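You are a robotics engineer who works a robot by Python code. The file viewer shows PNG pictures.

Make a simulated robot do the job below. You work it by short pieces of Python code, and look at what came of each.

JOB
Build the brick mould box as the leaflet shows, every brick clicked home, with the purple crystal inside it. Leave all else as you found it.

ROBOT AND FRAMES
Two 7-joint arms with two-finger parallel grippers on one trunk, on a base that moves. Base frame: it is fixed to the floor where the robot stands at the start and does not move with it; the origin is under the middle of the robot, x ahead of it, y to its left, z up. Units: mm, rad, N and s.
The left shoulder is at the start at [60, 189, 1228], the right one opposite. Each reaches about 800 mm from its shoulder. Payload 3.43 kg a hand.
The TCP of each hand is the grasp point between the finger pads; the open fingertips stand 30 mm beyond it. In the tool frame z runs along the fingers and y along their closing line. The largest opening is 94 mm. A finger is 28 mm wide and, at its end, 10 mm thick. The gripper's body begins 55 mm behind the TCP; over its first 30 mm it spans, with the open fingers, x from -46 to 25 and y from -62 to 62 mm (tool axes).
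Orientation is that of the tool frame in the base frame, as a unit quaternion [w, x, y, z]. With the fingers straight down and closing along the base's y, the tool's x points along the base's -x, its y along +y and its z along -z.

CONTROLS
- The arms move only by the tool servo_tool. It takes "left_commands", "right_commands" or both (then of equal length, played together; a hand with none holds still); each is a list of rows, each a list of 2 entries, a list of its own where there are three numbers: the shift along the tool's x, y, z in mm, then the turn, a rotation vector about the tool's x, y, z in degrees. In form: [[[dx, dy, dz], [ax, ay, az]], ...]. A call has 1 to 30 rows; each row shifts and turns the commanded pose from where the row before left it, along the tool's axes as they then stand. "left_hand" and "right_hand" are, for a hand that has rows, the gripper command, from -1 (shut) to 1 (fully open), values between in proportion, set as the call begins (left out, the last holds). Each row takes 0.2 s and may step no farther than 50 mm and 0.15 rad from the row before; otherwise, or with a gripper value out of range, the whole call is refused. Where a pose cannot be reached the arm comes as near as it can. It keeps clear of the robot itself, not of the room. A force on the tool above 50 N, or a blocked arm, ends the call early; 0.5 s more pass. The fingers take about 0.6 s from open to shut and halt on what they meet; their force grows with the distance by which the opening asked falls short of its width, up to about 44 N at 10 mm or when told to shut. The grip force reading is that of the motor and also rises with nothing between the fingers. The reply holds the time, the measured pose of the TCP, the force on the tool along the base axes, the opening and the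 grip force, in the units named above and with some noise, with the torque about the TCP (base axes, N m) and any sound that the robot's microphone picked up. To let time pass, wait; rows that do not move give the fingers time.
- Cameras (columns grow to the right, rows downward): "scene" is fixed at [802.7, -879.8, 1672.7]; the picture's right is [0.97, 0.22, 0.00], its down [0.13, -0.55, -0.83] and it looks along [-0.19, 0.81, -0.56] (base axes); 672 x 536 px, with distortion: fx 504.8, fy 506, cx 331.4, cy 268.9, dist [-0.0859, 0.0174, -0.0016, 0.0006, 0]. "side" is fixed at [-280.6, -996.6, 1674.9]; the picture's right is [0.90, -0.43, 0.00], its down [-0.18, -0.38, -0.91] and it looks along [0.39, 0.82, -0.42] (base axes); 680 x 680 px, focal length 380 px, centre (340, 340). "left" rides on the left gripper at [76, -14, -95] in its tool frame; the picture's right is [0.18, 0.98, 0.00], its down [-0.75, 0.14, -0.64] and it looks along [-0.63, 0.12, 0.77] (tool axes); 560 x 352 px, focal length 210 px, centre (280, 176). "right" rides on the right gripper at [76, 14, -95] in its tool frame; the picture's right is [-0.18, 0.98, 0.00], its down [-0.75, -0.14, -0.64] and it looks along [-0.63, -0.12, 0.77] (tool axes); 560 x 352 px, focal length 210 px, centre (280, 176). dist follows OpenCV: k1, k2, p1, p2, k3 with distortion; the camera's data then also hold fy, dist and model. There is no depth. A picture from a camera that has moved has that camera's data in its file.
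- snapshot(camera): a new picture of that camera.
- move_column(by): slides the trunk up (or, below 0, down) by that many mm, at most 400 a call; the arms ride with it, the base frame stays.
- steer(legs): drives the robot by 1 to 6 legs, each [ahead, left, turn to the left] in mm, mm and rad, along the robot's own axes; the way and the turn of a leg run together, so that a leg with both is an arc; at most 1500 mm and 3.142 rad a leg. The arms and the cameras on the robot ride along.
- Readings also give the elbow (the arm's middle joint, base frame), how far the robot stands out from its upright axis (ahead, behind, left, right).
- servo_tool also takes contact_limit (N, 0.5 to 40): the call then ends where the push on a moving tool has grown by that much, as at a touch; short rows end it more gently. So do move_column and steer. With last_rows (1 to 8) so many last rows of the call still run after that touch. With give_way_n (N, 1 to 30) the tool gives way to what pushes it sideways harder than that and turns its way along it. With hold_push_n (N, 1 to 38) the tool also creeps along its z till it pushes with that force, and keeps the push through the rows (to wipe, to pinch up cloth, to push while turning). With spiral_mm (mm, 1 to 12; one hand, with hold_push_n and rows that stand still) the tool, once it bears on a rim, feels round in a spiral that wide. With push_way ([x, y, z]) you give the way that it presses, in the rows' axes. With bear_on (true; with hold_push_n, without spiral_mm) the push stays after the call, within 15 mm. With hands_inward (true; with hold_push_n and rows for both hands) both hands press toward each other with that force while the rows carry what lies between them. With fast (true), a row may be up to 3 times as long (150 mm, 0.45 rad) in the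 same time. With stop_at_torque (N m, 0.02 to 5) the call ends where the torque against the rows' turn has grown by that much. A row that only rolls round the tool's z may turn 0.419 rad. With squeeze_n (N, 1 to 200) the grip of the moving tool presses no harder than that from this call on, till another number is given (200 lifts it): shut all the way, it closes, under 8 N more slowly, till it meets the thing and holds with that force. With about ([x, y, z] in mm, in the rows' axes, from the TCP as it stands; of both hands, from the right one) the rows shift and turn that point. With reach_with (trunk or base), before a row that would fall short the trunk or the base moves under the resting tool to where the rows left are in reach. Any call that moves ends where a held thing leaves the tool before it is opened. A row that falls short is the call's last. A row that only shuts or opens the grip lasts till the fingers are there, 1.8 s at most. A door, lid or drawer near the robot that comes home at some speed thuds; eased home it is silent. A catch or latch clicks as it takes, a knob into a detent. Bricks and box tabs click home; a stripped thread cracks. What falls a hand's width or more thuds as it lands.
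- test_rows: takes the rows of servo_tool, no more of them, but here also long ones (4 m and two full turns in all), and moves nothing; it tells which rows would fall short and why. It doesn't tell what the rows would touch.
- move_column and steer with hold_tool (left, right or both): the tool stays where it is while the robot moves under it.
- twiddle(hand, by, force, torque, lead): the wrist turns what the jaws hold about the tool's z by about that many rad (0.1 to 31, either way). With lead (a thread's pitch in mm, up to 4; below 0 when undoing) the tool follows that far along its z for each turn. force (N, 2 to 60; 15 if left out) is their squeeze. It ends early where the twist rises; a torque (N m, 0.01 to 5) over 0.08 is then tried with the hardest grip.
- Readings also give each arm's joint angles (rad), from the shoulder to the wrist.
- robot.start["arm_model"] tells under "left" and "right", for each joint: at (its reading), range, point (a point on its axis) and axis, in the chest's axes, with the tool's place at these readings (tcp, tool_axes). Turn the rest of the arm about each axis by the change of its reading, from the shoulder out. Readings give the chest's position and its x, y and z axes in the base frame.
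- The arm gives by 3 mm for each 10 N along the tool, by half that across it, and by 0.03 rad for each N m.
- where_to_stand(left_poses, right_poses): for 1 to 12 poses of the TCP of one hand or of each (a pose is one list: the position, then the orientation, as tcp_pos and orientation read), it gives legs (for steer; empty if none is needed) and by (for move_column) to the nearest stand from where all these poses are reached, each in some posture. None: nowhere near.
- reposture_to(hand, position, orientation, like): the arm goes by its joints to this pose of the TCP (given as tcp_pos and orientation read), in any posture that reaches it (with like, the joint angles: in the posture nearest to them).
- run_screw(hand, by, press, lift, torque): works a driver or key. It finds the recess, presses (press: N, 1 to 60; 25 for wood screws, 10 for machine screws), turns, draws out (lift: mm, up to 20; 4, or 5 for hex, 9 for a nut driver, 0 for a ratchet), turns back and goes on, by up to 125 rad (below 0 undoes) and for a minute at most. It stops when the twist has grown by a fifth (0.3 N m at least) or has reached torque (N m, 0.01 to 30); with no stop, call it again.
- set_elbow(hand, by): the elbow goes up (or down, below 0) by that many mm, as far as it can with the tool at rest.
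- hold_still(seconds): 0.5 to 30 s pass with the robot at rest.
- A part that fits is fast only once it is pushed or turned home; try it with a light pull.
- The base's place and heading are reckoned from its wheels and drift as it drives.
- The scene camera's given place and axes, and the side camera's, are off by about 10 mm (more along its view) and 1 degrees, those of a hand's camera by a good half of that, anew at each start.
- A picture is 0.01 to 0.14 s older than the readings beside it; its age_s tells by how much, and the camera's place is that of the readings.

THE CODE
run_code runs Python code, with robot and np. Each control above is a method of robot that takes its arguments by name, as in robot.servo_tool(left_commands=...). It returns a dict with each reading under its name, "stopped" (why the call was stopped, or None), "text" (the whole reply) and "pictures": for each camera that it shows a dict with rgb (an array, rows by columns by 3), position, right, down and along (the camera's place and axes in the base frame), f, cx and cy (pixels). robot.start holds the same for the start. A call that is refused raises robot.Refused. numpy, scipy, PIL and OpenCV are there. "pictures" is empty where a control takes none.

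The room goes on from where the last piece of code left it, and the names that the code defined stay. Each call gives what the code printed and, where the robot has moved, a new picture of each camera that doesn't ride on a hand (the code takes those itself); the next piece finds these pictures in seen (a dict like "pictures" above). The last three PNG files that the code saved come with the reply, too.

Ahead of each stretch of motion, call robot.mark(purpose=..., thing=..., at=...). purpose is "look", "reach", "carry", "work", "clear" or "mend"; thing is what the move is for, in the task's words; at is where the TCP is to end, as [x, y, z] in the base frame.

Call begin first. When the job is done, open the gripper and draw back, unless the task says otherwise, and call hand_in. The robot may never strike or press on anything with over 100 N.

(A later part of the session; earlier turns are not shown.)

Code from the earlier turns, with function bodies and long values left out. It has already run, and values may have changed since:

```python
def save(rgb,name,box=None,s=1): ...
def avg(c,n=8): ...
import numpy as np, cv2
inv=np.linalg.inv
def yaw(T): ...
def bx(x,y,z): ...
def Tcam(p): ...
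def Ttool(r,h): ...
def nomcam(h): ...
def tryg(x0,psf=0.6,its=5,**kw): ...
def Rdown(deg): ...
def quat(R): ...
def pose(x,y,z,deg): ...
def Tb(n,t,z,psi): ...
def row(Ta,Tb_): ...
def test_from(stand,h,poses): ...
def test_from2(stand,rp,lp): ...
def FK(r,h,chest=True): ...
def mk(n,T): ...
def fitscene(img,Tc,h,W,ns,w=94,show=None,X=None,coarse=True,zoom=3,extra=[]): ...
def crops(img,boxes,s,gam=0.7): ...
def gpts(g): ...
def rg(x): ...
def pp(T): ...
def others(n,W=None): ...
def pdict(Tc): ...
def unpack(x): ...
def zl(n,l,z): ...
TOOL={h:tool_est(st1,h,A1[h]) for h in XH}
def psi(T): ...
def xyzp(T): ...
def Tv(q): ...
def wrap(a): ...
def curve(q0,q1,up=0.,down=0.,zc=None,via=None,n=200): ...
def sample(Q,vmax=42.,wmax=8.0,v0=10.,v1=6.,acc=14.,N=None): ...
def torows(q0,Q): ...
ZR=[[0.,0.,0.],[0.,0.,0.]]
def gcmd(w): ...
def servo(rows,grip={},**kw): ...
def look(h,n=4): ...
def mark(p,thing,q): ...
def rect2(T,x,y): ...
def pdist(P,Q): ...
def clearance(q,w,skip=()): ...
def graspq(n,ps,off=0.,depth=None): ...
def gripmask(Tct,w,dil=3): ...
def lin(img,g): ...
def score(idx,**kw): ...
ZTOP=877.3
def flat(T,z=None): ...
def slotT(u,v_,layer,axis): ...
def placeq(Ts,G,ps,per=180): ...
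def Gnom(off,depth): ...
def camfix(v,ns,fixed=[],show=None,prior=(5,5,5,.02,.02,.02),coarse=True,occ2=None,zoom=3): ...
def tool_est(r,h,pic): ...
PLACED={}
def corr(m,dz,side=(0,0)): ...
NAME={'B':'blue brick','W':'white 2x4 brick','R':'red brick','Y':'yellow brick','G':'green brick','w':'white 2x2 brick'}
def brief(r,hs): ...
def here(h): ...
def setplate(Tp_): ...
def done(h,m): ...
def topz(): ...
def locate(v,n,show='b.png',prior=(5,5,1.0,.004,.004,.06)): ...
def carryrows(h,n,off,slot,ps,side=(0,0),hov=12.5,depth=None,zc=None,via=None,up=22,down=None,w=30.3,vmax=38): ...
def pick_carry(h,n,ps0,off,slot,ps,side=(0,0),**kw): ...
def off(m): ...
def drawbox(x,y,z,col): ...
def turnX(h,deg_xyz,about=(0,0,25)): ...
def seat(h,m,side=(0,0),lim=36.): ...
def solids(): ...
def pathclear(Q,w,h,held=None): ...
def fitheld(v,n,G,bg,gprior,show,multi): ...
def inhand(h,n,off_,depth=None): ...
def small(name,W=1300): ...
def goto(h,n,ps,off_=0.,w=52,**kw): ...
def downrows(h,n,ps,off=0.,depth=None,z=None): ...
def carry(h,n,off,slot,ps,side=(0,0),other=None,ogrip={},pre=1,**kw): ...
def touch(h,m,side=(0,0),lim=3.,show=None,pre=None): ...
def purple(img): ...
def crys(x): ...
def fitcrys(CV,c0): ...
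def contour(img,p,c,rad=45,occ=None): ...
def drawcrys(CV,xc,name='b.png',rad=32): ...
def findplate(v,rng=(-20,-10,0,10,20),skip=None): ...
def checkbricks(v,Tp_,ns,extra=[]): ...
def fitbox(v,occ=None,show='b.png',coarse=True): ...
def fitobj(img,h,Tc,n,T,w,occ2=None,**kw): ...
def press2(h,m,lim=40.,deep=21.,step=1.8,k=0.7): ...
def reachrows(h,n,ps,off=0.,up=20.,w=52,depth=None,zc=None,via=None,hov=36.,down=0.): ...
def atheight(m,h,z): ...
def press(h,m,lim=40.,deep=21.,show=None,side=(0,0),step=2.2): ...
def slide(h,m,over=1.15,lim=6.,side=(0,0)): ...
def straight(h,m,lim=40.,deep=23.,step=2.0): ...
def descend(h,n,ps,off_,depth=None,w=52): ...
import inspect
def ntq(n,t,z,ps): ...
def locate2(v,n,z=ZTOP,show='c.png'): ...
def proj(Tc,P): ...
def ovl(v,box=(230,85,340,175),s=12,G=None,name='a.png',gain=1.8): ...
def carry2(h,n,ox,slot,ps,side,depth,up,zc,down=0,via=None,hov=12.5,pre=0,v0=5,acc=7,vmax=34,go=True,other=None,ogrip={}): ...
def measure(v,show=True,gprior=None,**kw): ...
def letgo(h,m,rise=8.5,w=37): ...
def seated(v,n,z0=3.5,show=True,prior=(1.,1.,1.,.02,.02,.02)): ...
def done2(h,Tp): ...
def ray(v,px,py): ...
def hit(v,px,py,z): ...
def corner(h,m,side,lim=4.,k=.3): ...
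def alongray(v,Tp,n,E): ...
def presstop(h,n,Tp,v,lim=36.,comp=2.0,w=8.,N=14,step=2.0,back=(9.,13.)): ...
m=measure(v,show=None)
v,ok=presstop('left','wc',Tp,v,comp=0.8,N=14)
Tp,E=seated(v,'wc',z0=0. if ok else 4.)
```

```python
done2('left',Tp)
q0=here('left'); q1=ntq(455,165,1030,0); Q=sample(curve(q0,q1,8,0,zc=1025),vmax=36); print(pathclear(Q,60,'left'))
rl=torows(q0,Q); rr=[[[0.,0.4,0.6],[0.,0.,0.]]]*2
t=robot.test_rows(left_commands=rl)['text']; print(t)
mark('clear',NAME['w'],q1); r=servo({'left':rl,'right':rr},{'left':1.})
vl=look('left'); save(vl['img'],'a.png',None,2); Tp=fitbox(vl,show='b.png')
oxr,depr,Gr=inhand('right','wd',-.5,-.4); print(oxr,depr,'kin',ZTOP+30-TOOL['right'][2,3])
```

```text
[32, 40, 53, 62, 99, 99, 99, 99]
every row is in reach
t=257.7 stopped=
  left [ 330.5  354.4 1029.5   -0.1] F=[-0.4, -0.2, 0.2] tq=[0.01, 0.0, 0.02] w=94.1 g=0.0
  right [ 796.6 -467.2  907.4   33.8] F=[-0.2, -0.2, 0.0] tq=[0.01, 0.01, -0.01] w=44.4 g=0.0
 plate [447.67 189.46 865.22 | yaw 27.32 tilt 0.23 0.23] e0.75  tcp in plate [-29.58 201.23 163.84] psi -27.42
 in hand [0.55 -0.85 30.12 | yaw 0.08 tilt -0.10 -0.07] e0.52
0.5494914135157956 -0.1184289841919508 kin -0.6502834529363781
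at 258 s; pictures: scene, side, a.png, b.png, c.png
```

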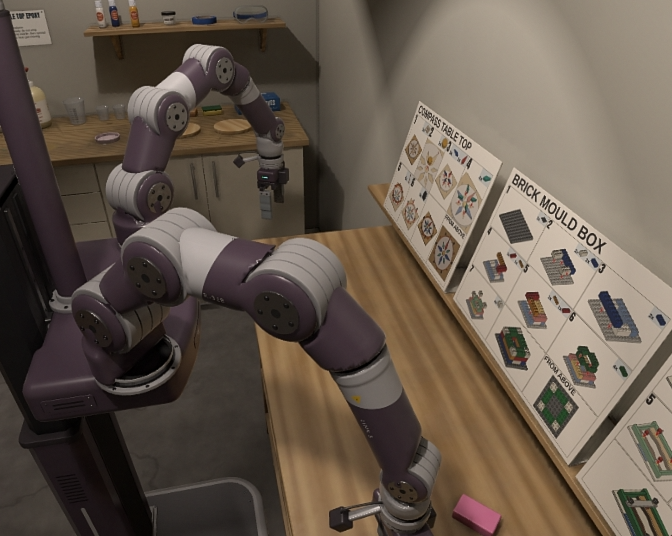

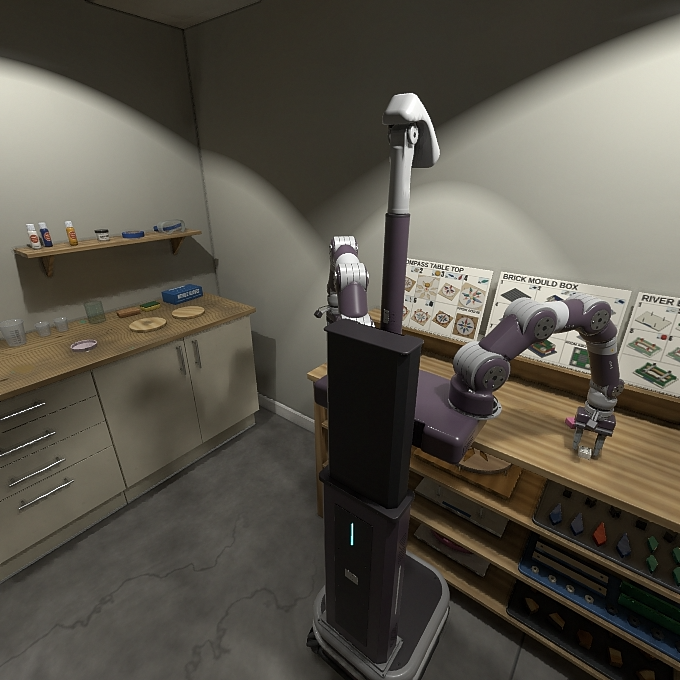

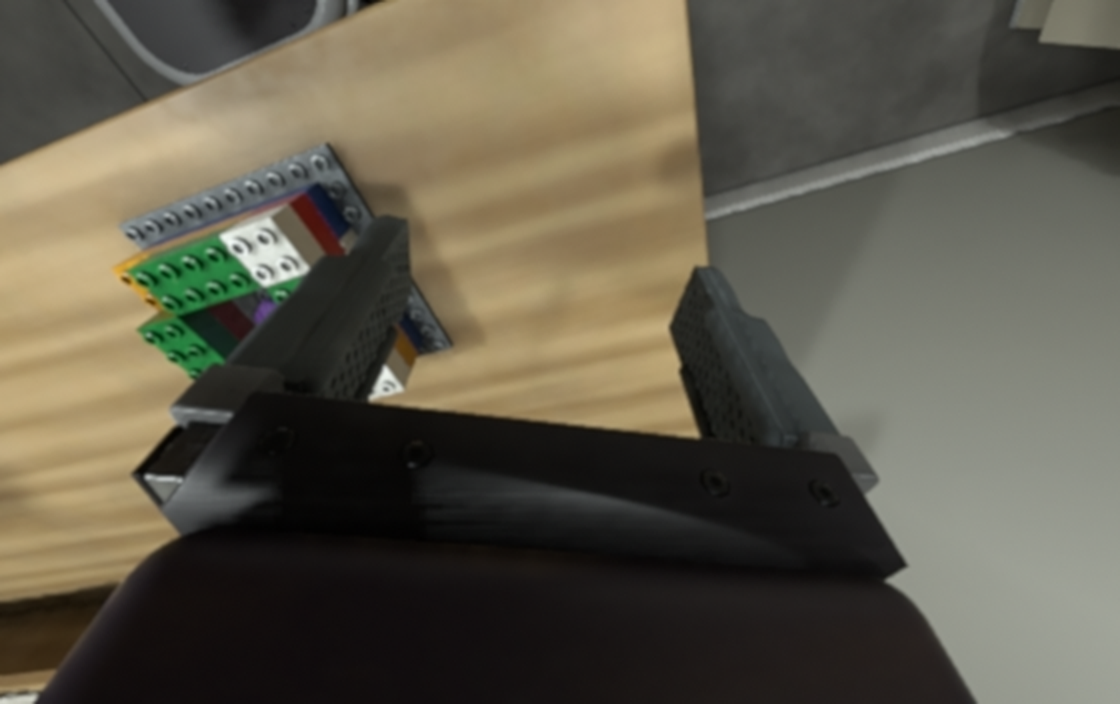

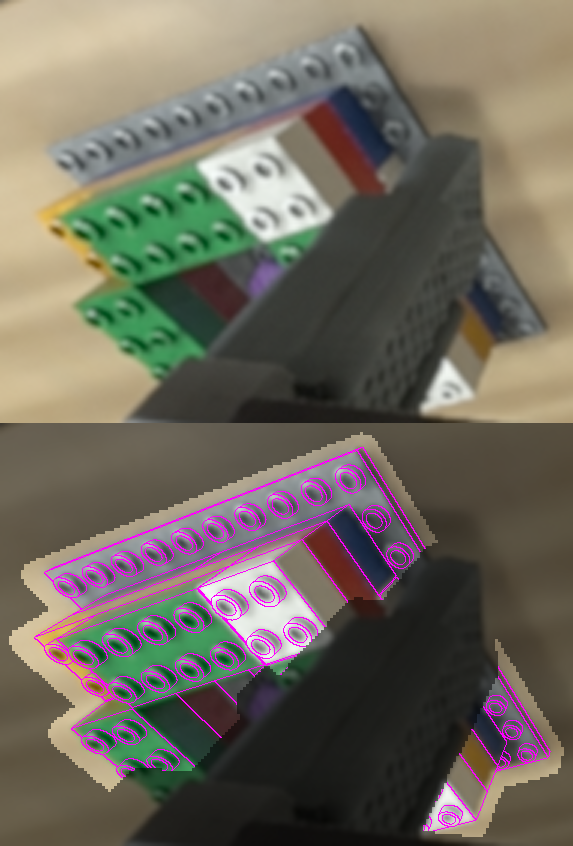

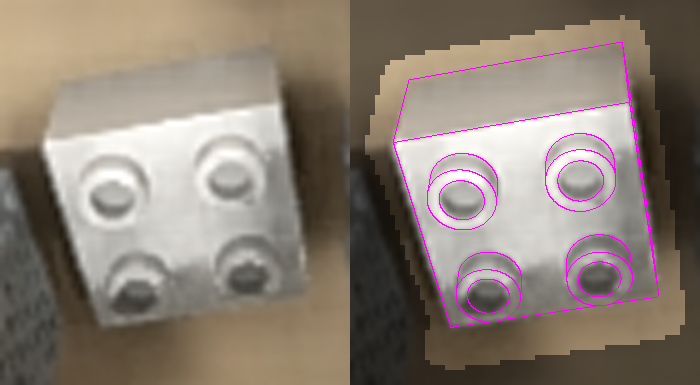

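```python
mark('reach',NAME['w'],here('right'))
r=servo({'right':[ZR]},{'right':-1},squeeze_n=30.)
oxr,depr,Gr=inhand('right','wd',.3,-.5); print(oxr,depr,'kin',ZTOP+30-TOOL['right'][2,3])
carry2('right','wd',oxr-0.3,(-48,-48,3,0),27,(-7,-8),-0.5,up=18,zc=985,down=4,pre=0,v0=4,acc=8,vmax=36,go=False)
```

```text
t=258.6 stopped=
  right [ 796.3 -467.3  907.2   33.9] F=[-1.2, -0.3, -0.3] tq=[0.02, 0.0, -0.02] w=30.5 g=29.1
 in hand [-0.26 0.11 30.36 | yaw 0.17 tilt -0.33 -0.20] e0.61
-0.26475331323973705 -0.3559560582303902 kin -0.3792679971494408
wd place [428.1 124.9 952.6  27.4] 25 rows; clear [99, 99, 99, 99, 99, 99, 99, 99, 99, 99, 99, 99, 99, 99, 99, 99, 99, 99, 99, 99, 99, 37, 15, 11, 8]
[[6.0, -743.0, 17.0], [6.0, -743.0, 28.0], [5.0, -732.0, 43.0], [3.0, -706.0, 52.0], [-0.0, -671.0, 59.0], [-3.0, -636.0, 65.0], [-6.0, -601.0, 69.0], [-10.0, -566.0, 72.0], [-13.0, -531.0, 74.0], [-16.0, -496.0, 76.0], [-19.0, -461.0, 78.0], [-22.0, -426.0, 80.0], [-25.0, -391.0, 81.0], [-28.0, -355.0, 82.0], [-31.0, -320.0, 82.0], [-35.0, -285.0, 83.0], [-38.0, -250.0, 83.0], [-41.0, -214.0, 83.0], [-44.0, -179.0, 83.0], [-47.0, -144.0, 82.0], [-50.0, -110.0, 81.0], [-53.0, -83.0, 79.0], [-54.0, -65.0, 77.0], [-55.0, -56.0, 73.0], [-55.0, -56.0, 70.0]]
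every row is in reach
at 259 s; pictures: scene, side, c.png
```

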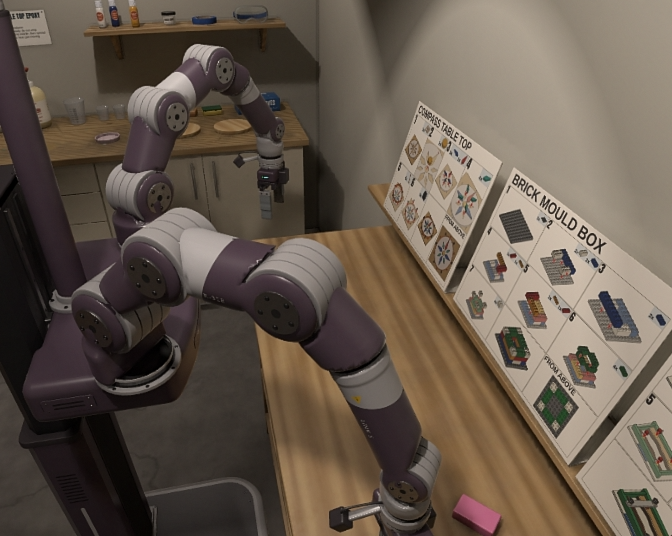

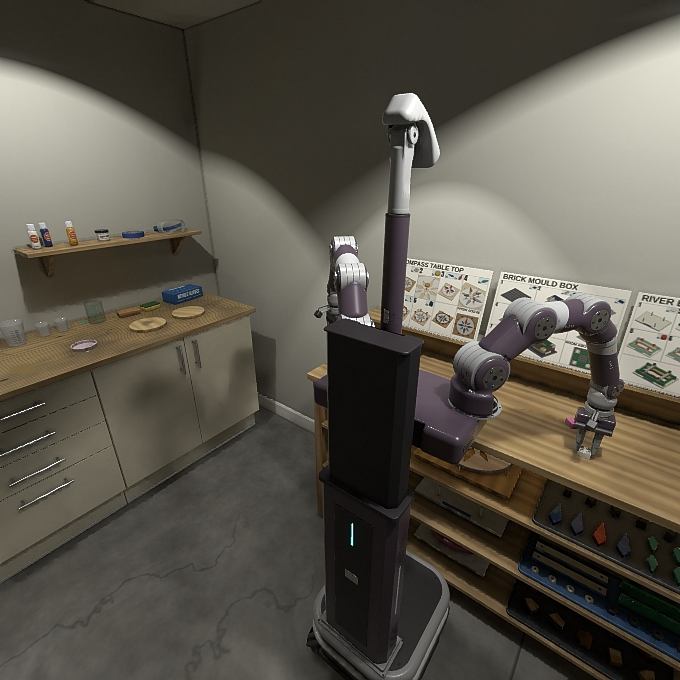

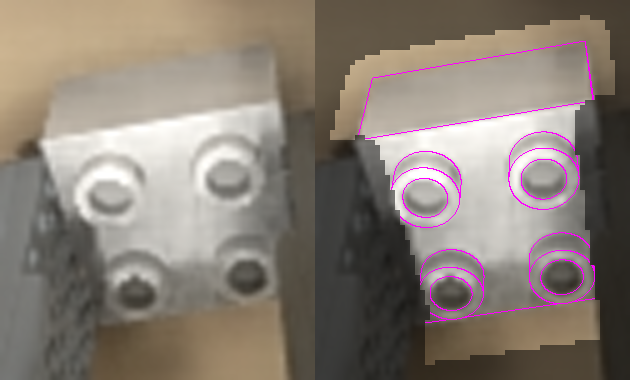

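```python
src=inspect.getsource(carry2).replace('squeeze_n=20.','squeeze_n=30.'); exec(src)
v=carry2('right','wd',-0.3,(-48,-48,3,0),27,(-7,-8),-0.4,up=18,zc=990,down=4,pre=0,v0=4,acc=8,vmax=36,hov=15)
m=measure(v,multi=True); small('b.png')
```

```text
wd place [428.4 125.  952.5  27.4] 25 rows; clear [99, 99, 99, 99, 99, 99, 99, 99, 99, 99, 99, 99, 99, 99, 99, 99, 99, 99, 99, 99, 99, 40, 18, 14, 11]
[[6.0, -743.0, 17.0], [6.0, -743.0, 29.0], [5.0, -732.0, 44.0], [3.0, -707.0, 54.0], [-0.0, -672.0, 62.0], [-3.0, -637.0, 67.0], [-7.0, -602.0, 72.0], [-10.0, -567.0, 75.0], [-13.0, -532.0, 78.0], [-16.0, -497.0, 80.0], [-19.0, -462.0, 82.0], [-22.0, -426.0, 84.0], [-25.0, -391.0, 85.0], [-28.0, -356.0, 86.0], [-32.0, -320.0, 87.0], [-35.0, -285.0, 87.0], [-38.0, -250.0, 87.0], [-41.0, -215.0, 87.0], [-44.0, -179.0, 87.0], [-47.0, -144.0, 86.0], [-50.0, -110.0, 84.0], [-53.0, -83.0, 82.0], [-54.0, -65.0, 80.0], [-55.0, -56.0, 76.0], [-55.0, -56.0, 73.0]]
every row is in reach
t=264.7 stopped=
  right [425.6 113.  966.9  27.3] F=[-0.9, -0.7, -0.6] tq=[-0.03, 0.01, 0.01] w=30.5 g=29.3
  err [ 0.6 -1.2 -0.7 -0. ]
    try 0 [-0.55 0.21 30.38 | yaw 0.18 tilt -0.50 -0.13] 0.65 0.50
    try -2.5 [1.79 0.38 30.39 | yaw 0.29 tilt -0.27 -0.03] 0.35 0.25
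    try 2.5 [-2.78 -0.22 30.39 | yaw 0.07 tilt 0.07 -0.03] 0.36 0.25
 plate [448.91 189.43 864.07 | yaw 27.79 tilt 0.34 0.03] e0.75 | grip [-0.55 0.21 30.38 | yaw 0.18 tilt -0.50 -0.13] e0.65 
 OFFSET u,v,z [-7.07 -8.49 14.43] yaw -0.62 tilt -0.70 0.09
at 265 s; pictures: scene, side, a.png, b.png
```

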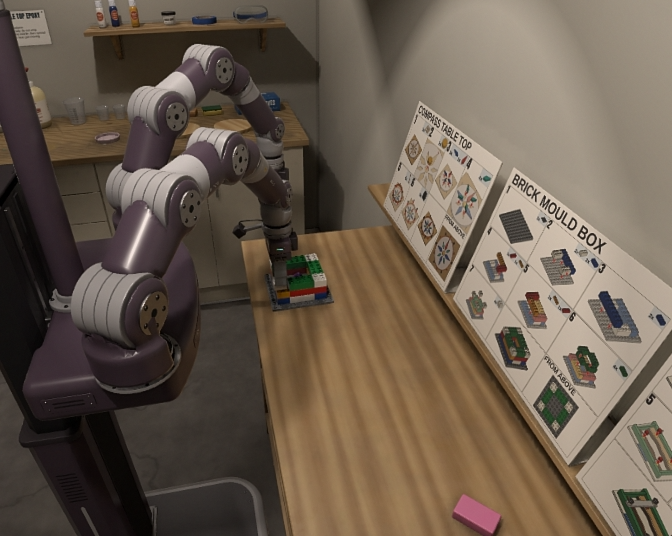

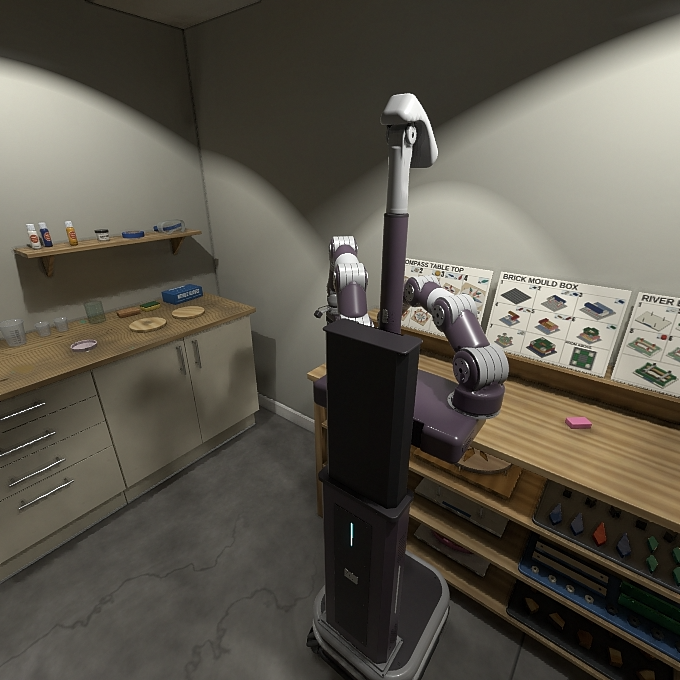

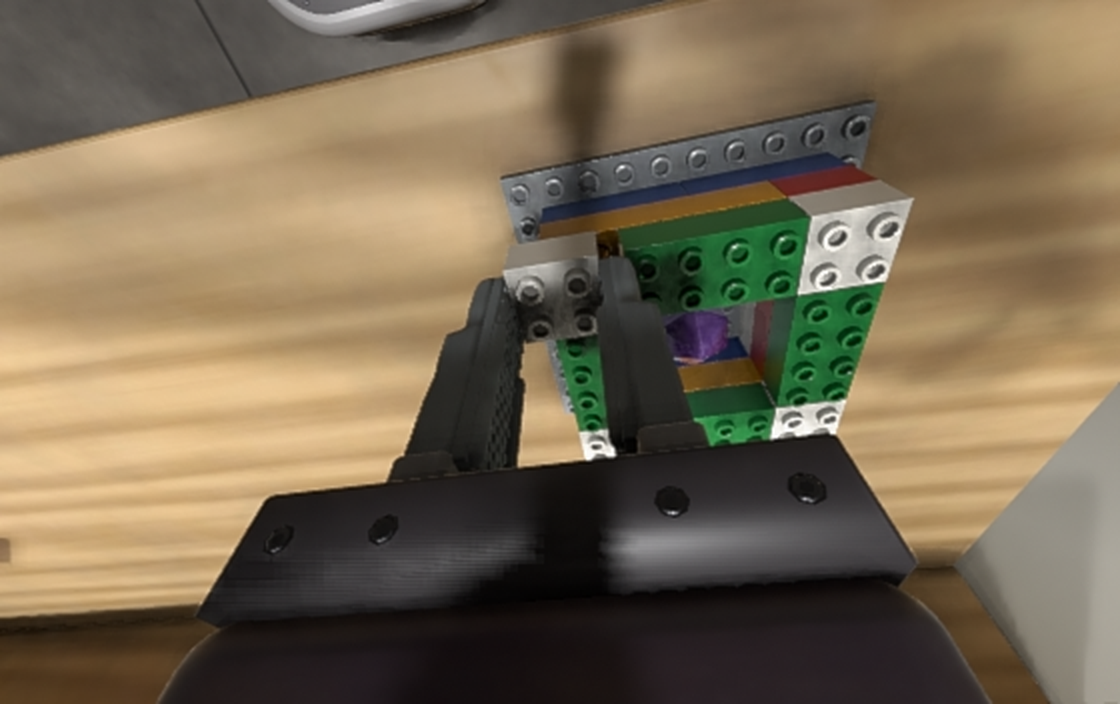

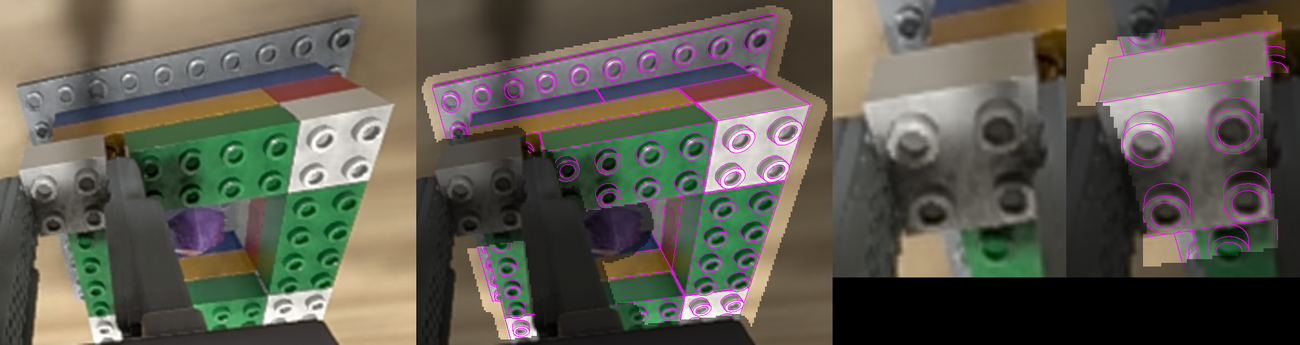

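```python
exec(inspect.getsource(corner).replace('zt+2.5','zt+3.3').replace('zt-6.0','zt-6.5'))
v,m=corner('right',m,(0.7,0.5),k=.4)
```

```text
t=266.5 stopped=stopped in row 6 (right hand): the force on the tool changed by as much as 
  right [428.5 124.8 958.2  27.8] F=[1.1, 0.0, -0.2] tq=[-0.02, 0.03, 0.01] w=30.5 g=28.7
 plate [448.99 190.48 863.67 | yaw 27.99 tilt 0.34 0.05] e0.77 | grip [-0.49 0.17 30.32 | yaw -0.06 tilt -0.61 -0.17] e0.68 
 OFFSET u,v,z [-0.99  0.47  6.38] yaw -0.08 tilt -0.68 -0.05
 tcp in plate [-49.7  -47.56  94.29]
at 266 s; pictures: scene, side, b.png
```

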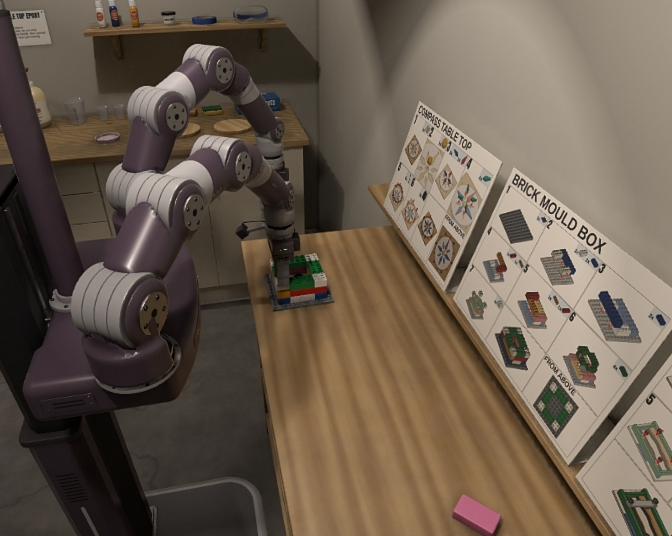

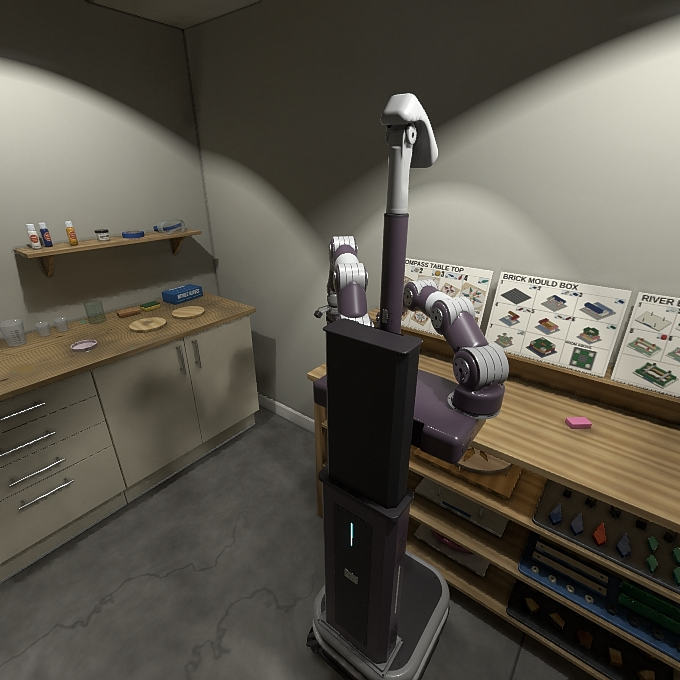

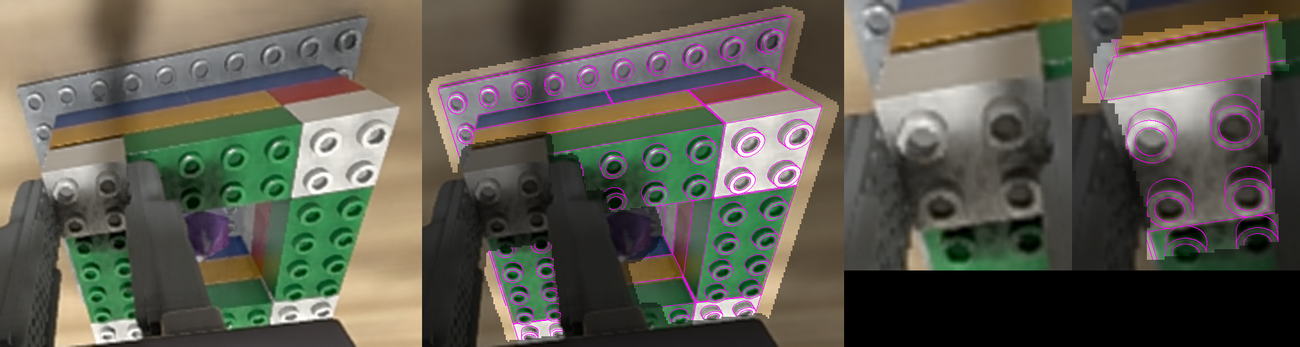

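```python
Z3=[0.,0.,0.]
r=servo({'right':[[[-0.8,0.,-0.9],Z3],[[-1.0,0.,0.],Z3],[[0.,0.,1.0],Z3],[[0.,0.,1.2],Z3],[[0.,0.,1.2],Z3],[[0.,0.,1.2],Z3]]},contact_limit=4.)
v=look('right'); m=measure(v,show=True); small('b.png'); print(' tcp in plate',(inv(m['P'])@v['tool'])[:3,3].round(2))
```

```text
t=267.9 stopped=stopped in row 5 (right hand): the force on the tool changed by as much as 
  right [430.1 127.3 957.2  27.8] F=[1.2, 0.3, 0.5] tq=[-0.01, 0.02, 0.03] w=30.5 g=29.3
 plate [449.51 191.17 862.81 | yaw 28.18 tilt 0.41 0.02] e0.75 | grip [-0.49 0.16 30.31 | yaw -0.06 tilt -0.68 -0.19] e0.64 
 OFFSET u,v,z [0.56 0.44 6.35] yaw -0.26 tilt -0.77 -0.03
 tcp in plate [-48.19 -47.6   94.26]
at 268 s; pictures: scene, side, b.png
```

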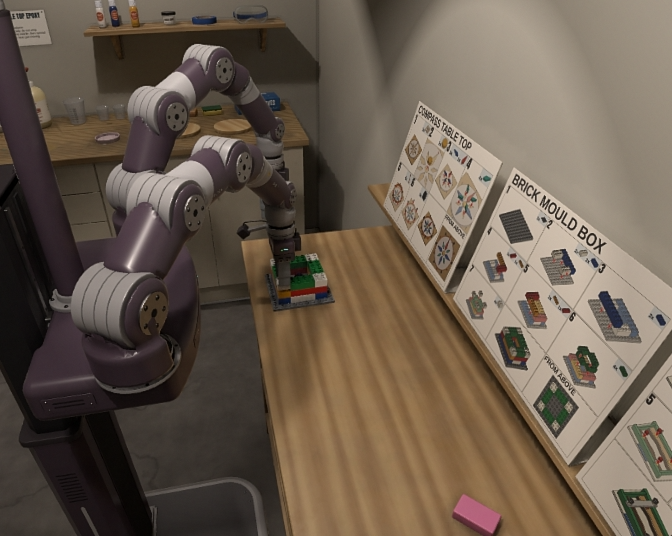

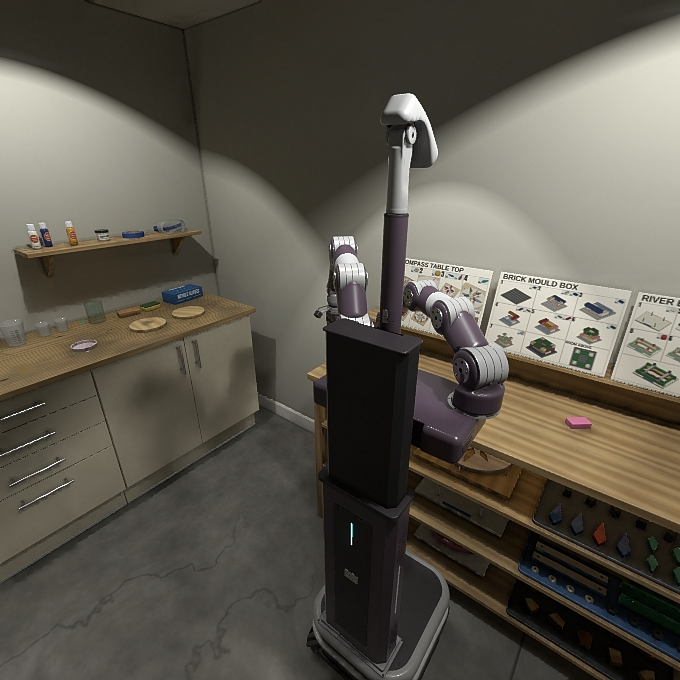

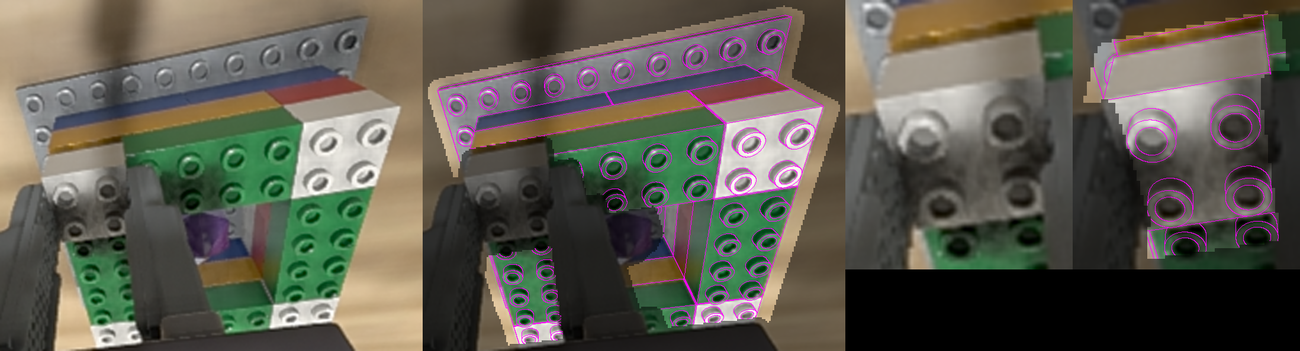

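```python
v=letgo('right',m); save(v['img'],'a.png',None,2)
Tp,E=seated(v,'wd'); alongray(v,Tp,'wd',E)
```

```text
t=269.3 stopped=
  right [431.2 126.7 965.7  27.8] F=[-0.5, 0.7, 1.0] tq=[0.01, -0.04, -0.01] w=37.4 g=0.1
 plate [450.29 190.84 863.47 | yaw 28.13 tilt 0.31 0.03] e0.76  tcp in plate [-48.57 -47.71 102.47] psi -0.32
  wd in slot [-0.06 0.32 3.21 | yaw 0.53 tilt -0.79 0.68] e0.63
   if z=0.0: [ 1.79 -0.09]
   if z=3.4: [-0.16  0.34]
   if z=4.4: [-0.74  0.47]
at 269 s; pictures: scene, side, a.png, b.png
```

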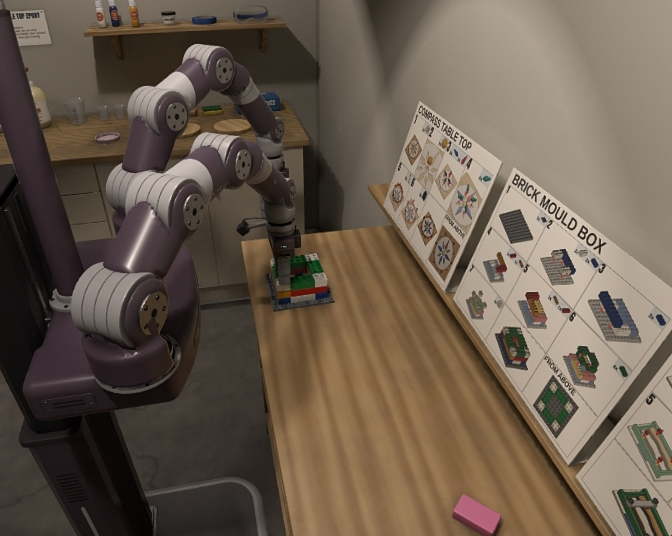

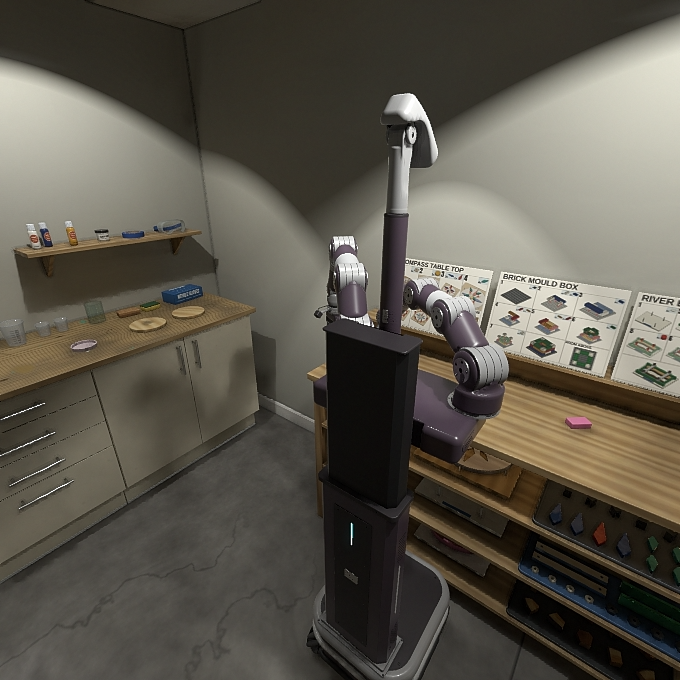

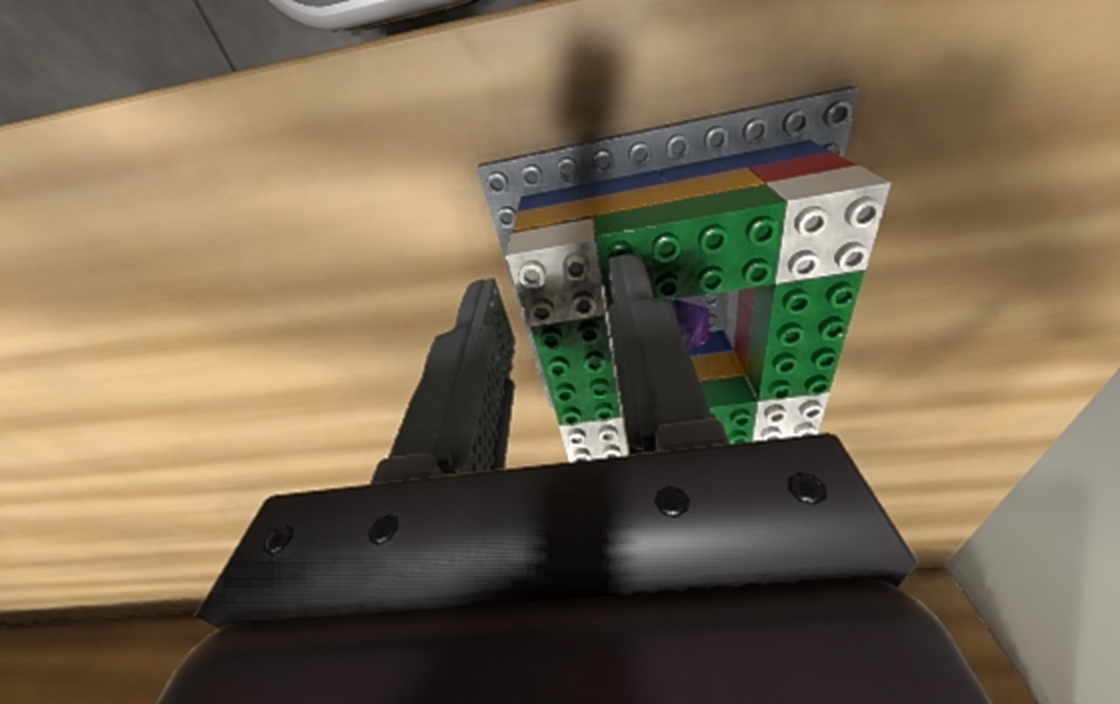

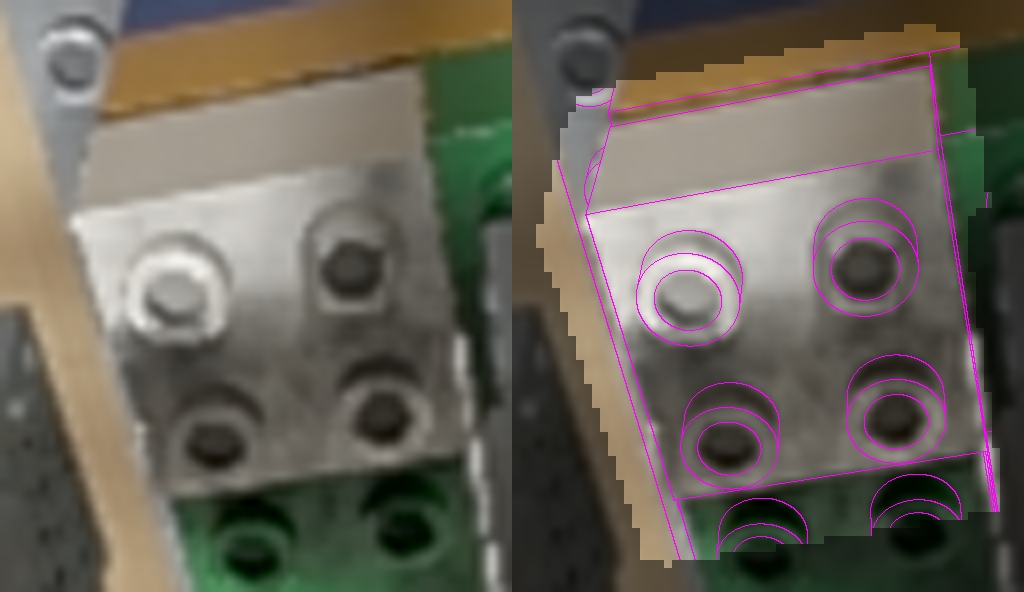

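```python
v,ok=presstop('right','wd',Tp,v,comp=4.0,N=15)
Tp,E=seated(v,'wd',z0=0. if ok else 3.3); alongray(v,Tp,'wd',E)
```

```text
t=274.0 stopped=
  right [429.  123.7 978.8  27.8] F=[0.4, -0.3, -0.3] tq=[0.01, 0.03, -0.03] w=8.9 g=0.1
  > a touch in row 16; it went on from row 17
  > heard: click
CLICK
None
 plate [449.57 188.87 864.24 | yaw 28.20 tilt 0.32 -0.08] e0.75  tcp in plate [-49.59 -47.69 114.21] psi -0.42
  wd in slot [-0.44 0.35 0.73 | yaw -0.00 tilt -0.55 -0.34] e0.72
   if z=0.0: [-0.06  0.26]
   if z=3.4: [-1.85  0.66]
   if z=4.4: [-2.38  0.77]
at 274 s; pictures: scene, side, a.png, b.png
```

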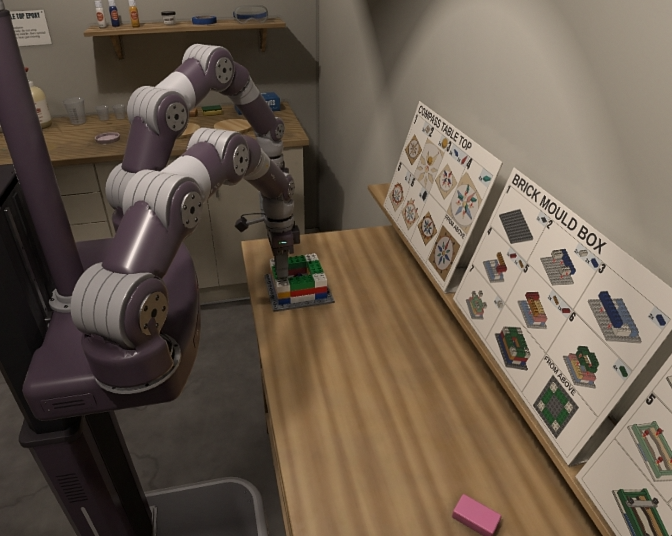

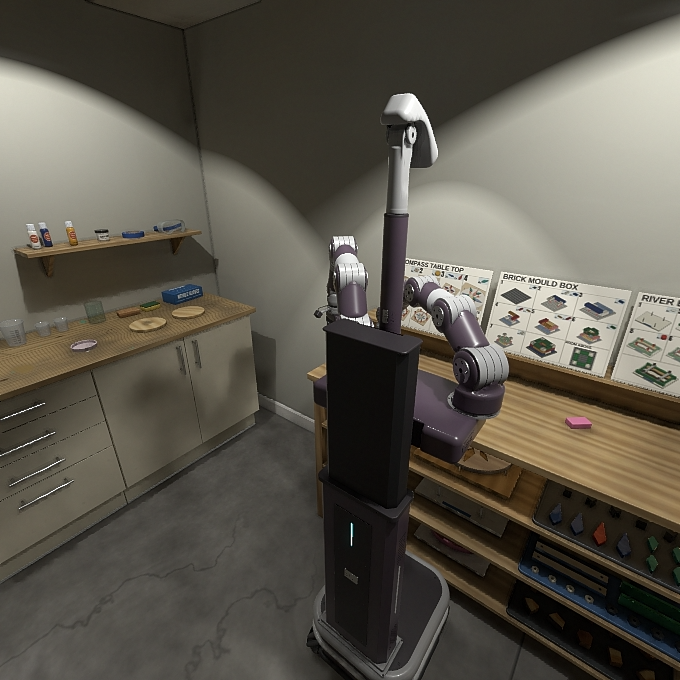

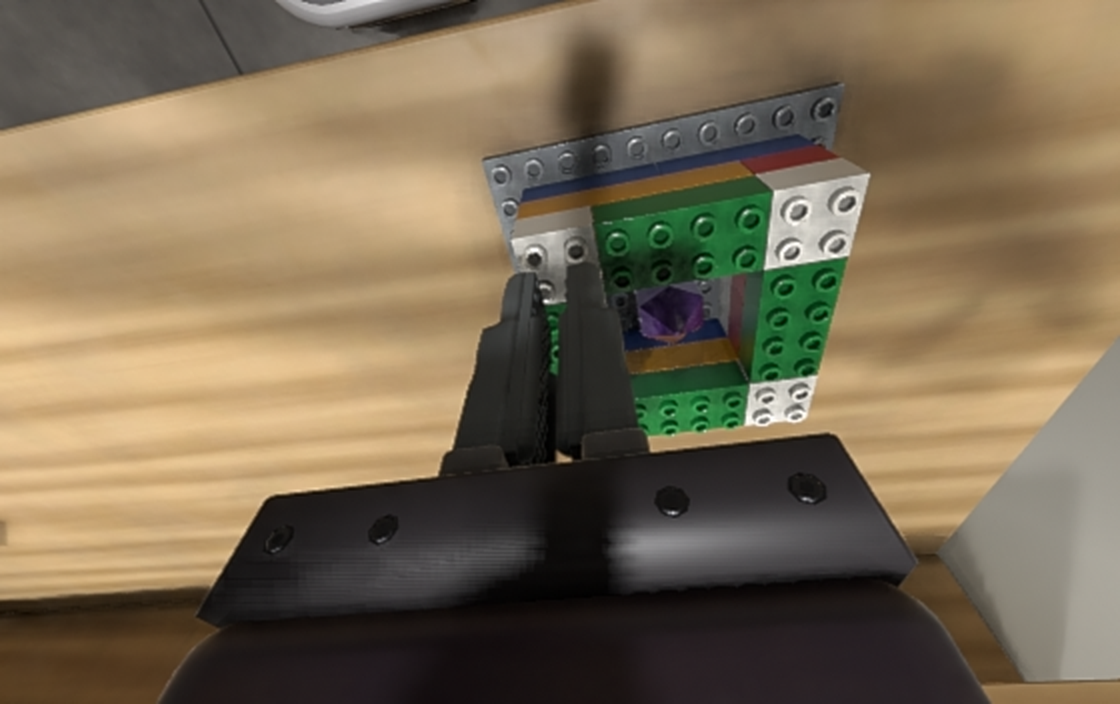

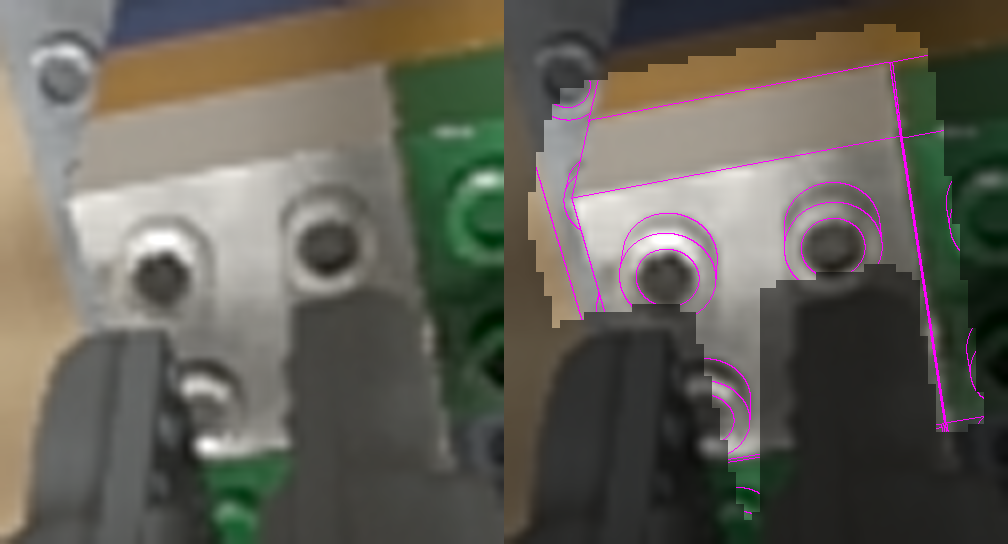

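```python
done2('right',Tp)
Tp=fitbox(v,show='b.png')
checkbricks(v,Tp,['wa','wc','wd','Ga','Gb','Gc','Yb','Rb','Ba','Bd'])
p_=avg('scene',6); save(p_['rgb'],'a.png',(440,160,672,480),4)
print(len(PLACED), 'drift',np.hypot(Tp[0,3]-429,Tp[1,3]-172))
```

```text
plate [449.57 188.90 864.21 | yaw 28.18 tilt 0.30 -0.07] e0.75  tcp in plate [-49.56 -47.71 114.27] psi -0.40
   wa [-0.04 -0.04 0.10 | yaw -0.04 tilt 0.10 -0.04] e0.86 n2115
   wc [0.09 0.09 -0.12 | yaw 0.08 tilt -0.54 0.49] e0.86 n3993
   wd [-0.12 0.17 0.14 | yaw -0.04 tilt -0.61 -0.48] e0.72 n1647
   Ga [0.28 0.27 -0.51 | yaw 0.02 tilt -0.10 -0.05] e0.85 n4557
   Gb [0.02 -0.21 -0.26 | yaw -0.05 tilt -0.08 0.50] e0.78 n2406
   Gc [0.10 -0.35 -0.50 | yaw -0.05 tilt -0.21 -0.41] e0.69 n5502
   Yb [-0.14 0.03 5.41 | yaw -0.27 tilt -5.60 -1.47] e0.67 n6412
   Rb [0.34 -0.22 3.48 | yaw 0.12 tilt 1.85 -1.03] e0.83 n6352
   Ba [-0.09 -0.10 -3.79 | yaw -0.05 tilt -0.61 -0.43] e0.77 n4599
   Bd [0.12 -0.05 0.27 | yaw -0.04 tilt -0.97 0.44] e0.70 n3776
18 drift 26.62258613106529
at 274 s; pictures: b.png, a.png
```

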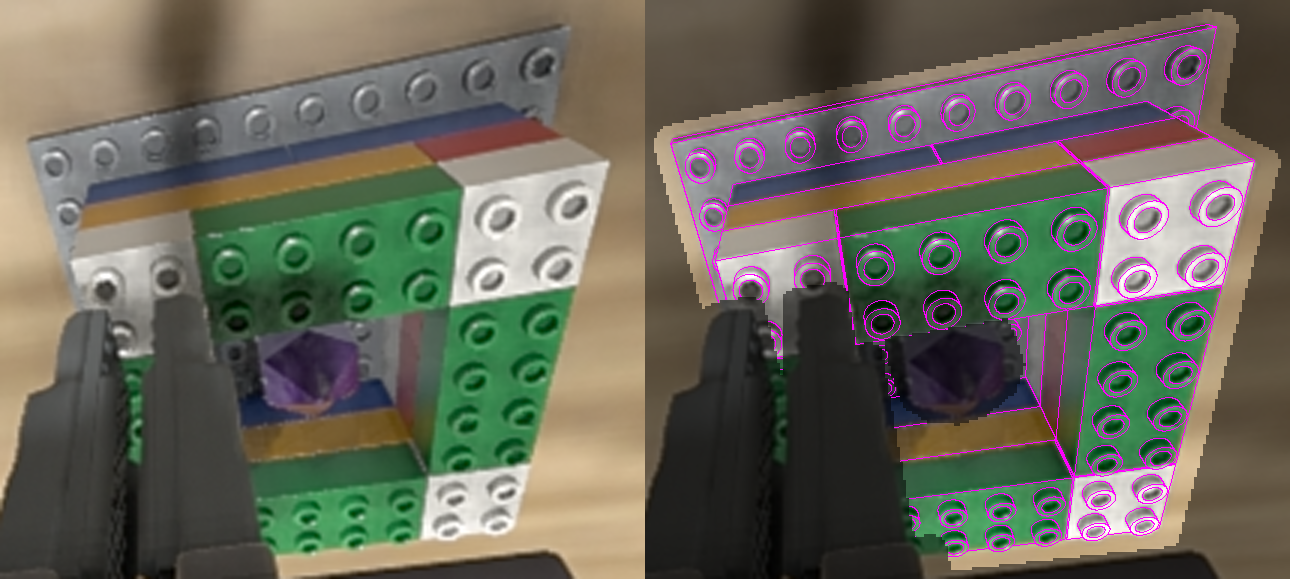

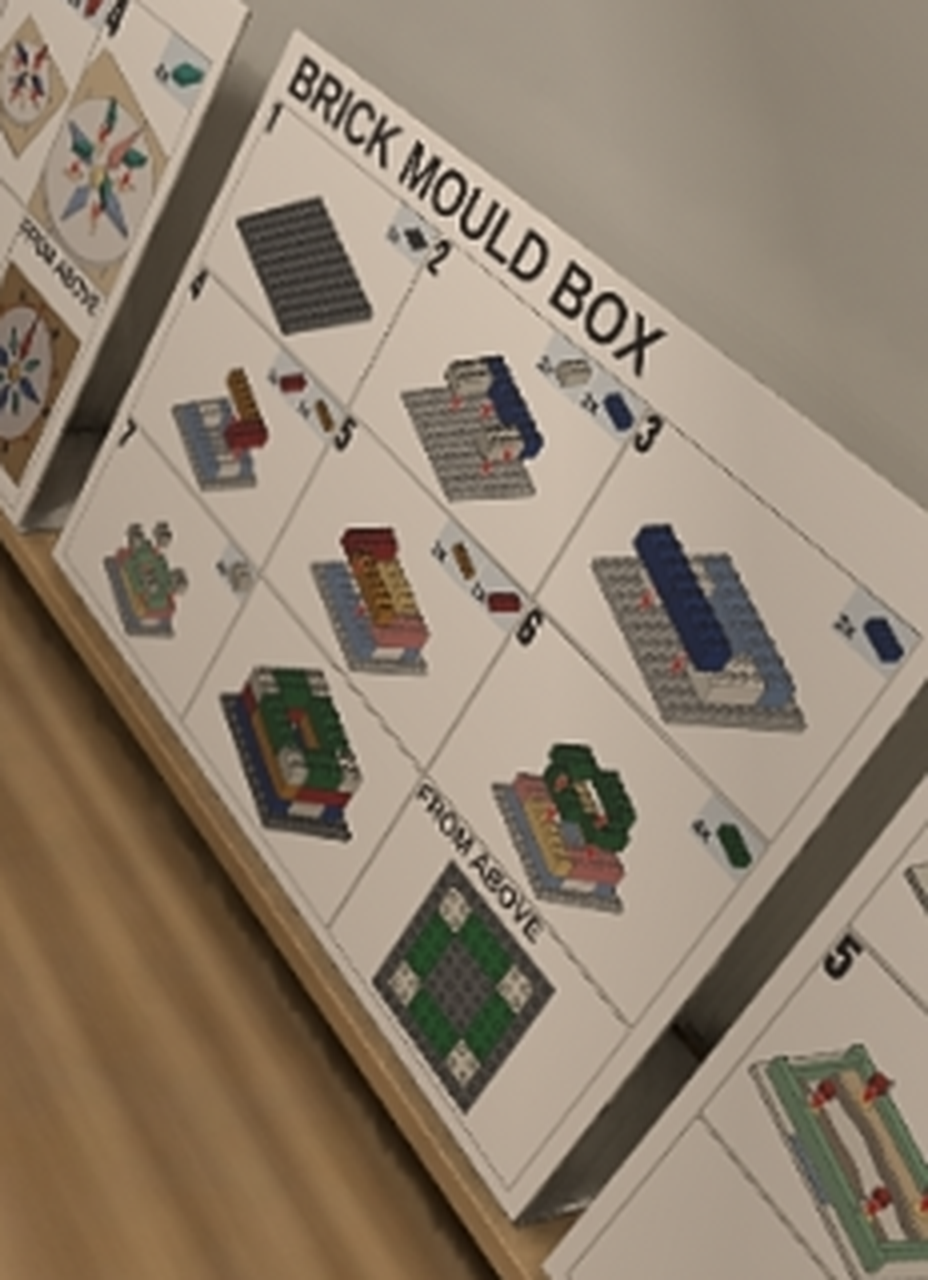

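```python
q0=here('right'); q1=ntq(500,-400,1060,27); Q=sample(curve(q0,q1,10,0,zc=1050),vmax=38); print(pathclear(Q,90,'right'))
rr=torows(q0,Q); t=robot.test_rows(right_commands=rr)['text']; print(t)
if 'every row' in t:
    mark('clear','brick mould box',q1); r=servo({'right':rr},{'right':1.},squeeze_n=200.)
    p_=avg('scene',8); save(p_['rgb'],'a.png',(240,225,370,335),8)
    vl=look('left'); Tp2=fitbox(vl,show='b.png')
```

```text
[32, 42, 59, 72, 99, 99, 99, 99, 99, 99, 99, 99]
every row is in reach
t=276.7 stopped=
  right [ 631.5 -122.7 1061.6   27.4] F=[0.7, 0.6, -0.4] tq=[-0.01, -0.01, 0.01] w=93.5 g=0.0
 plate [449.10 190.05 863.98 | yaw 27.85 tilt 0.22 0.20] e0.76  tcp in plate [-28.54 203.31 163.45] psi -27.83
at 277 s; pictures: scene, side, a.png, b.png
```

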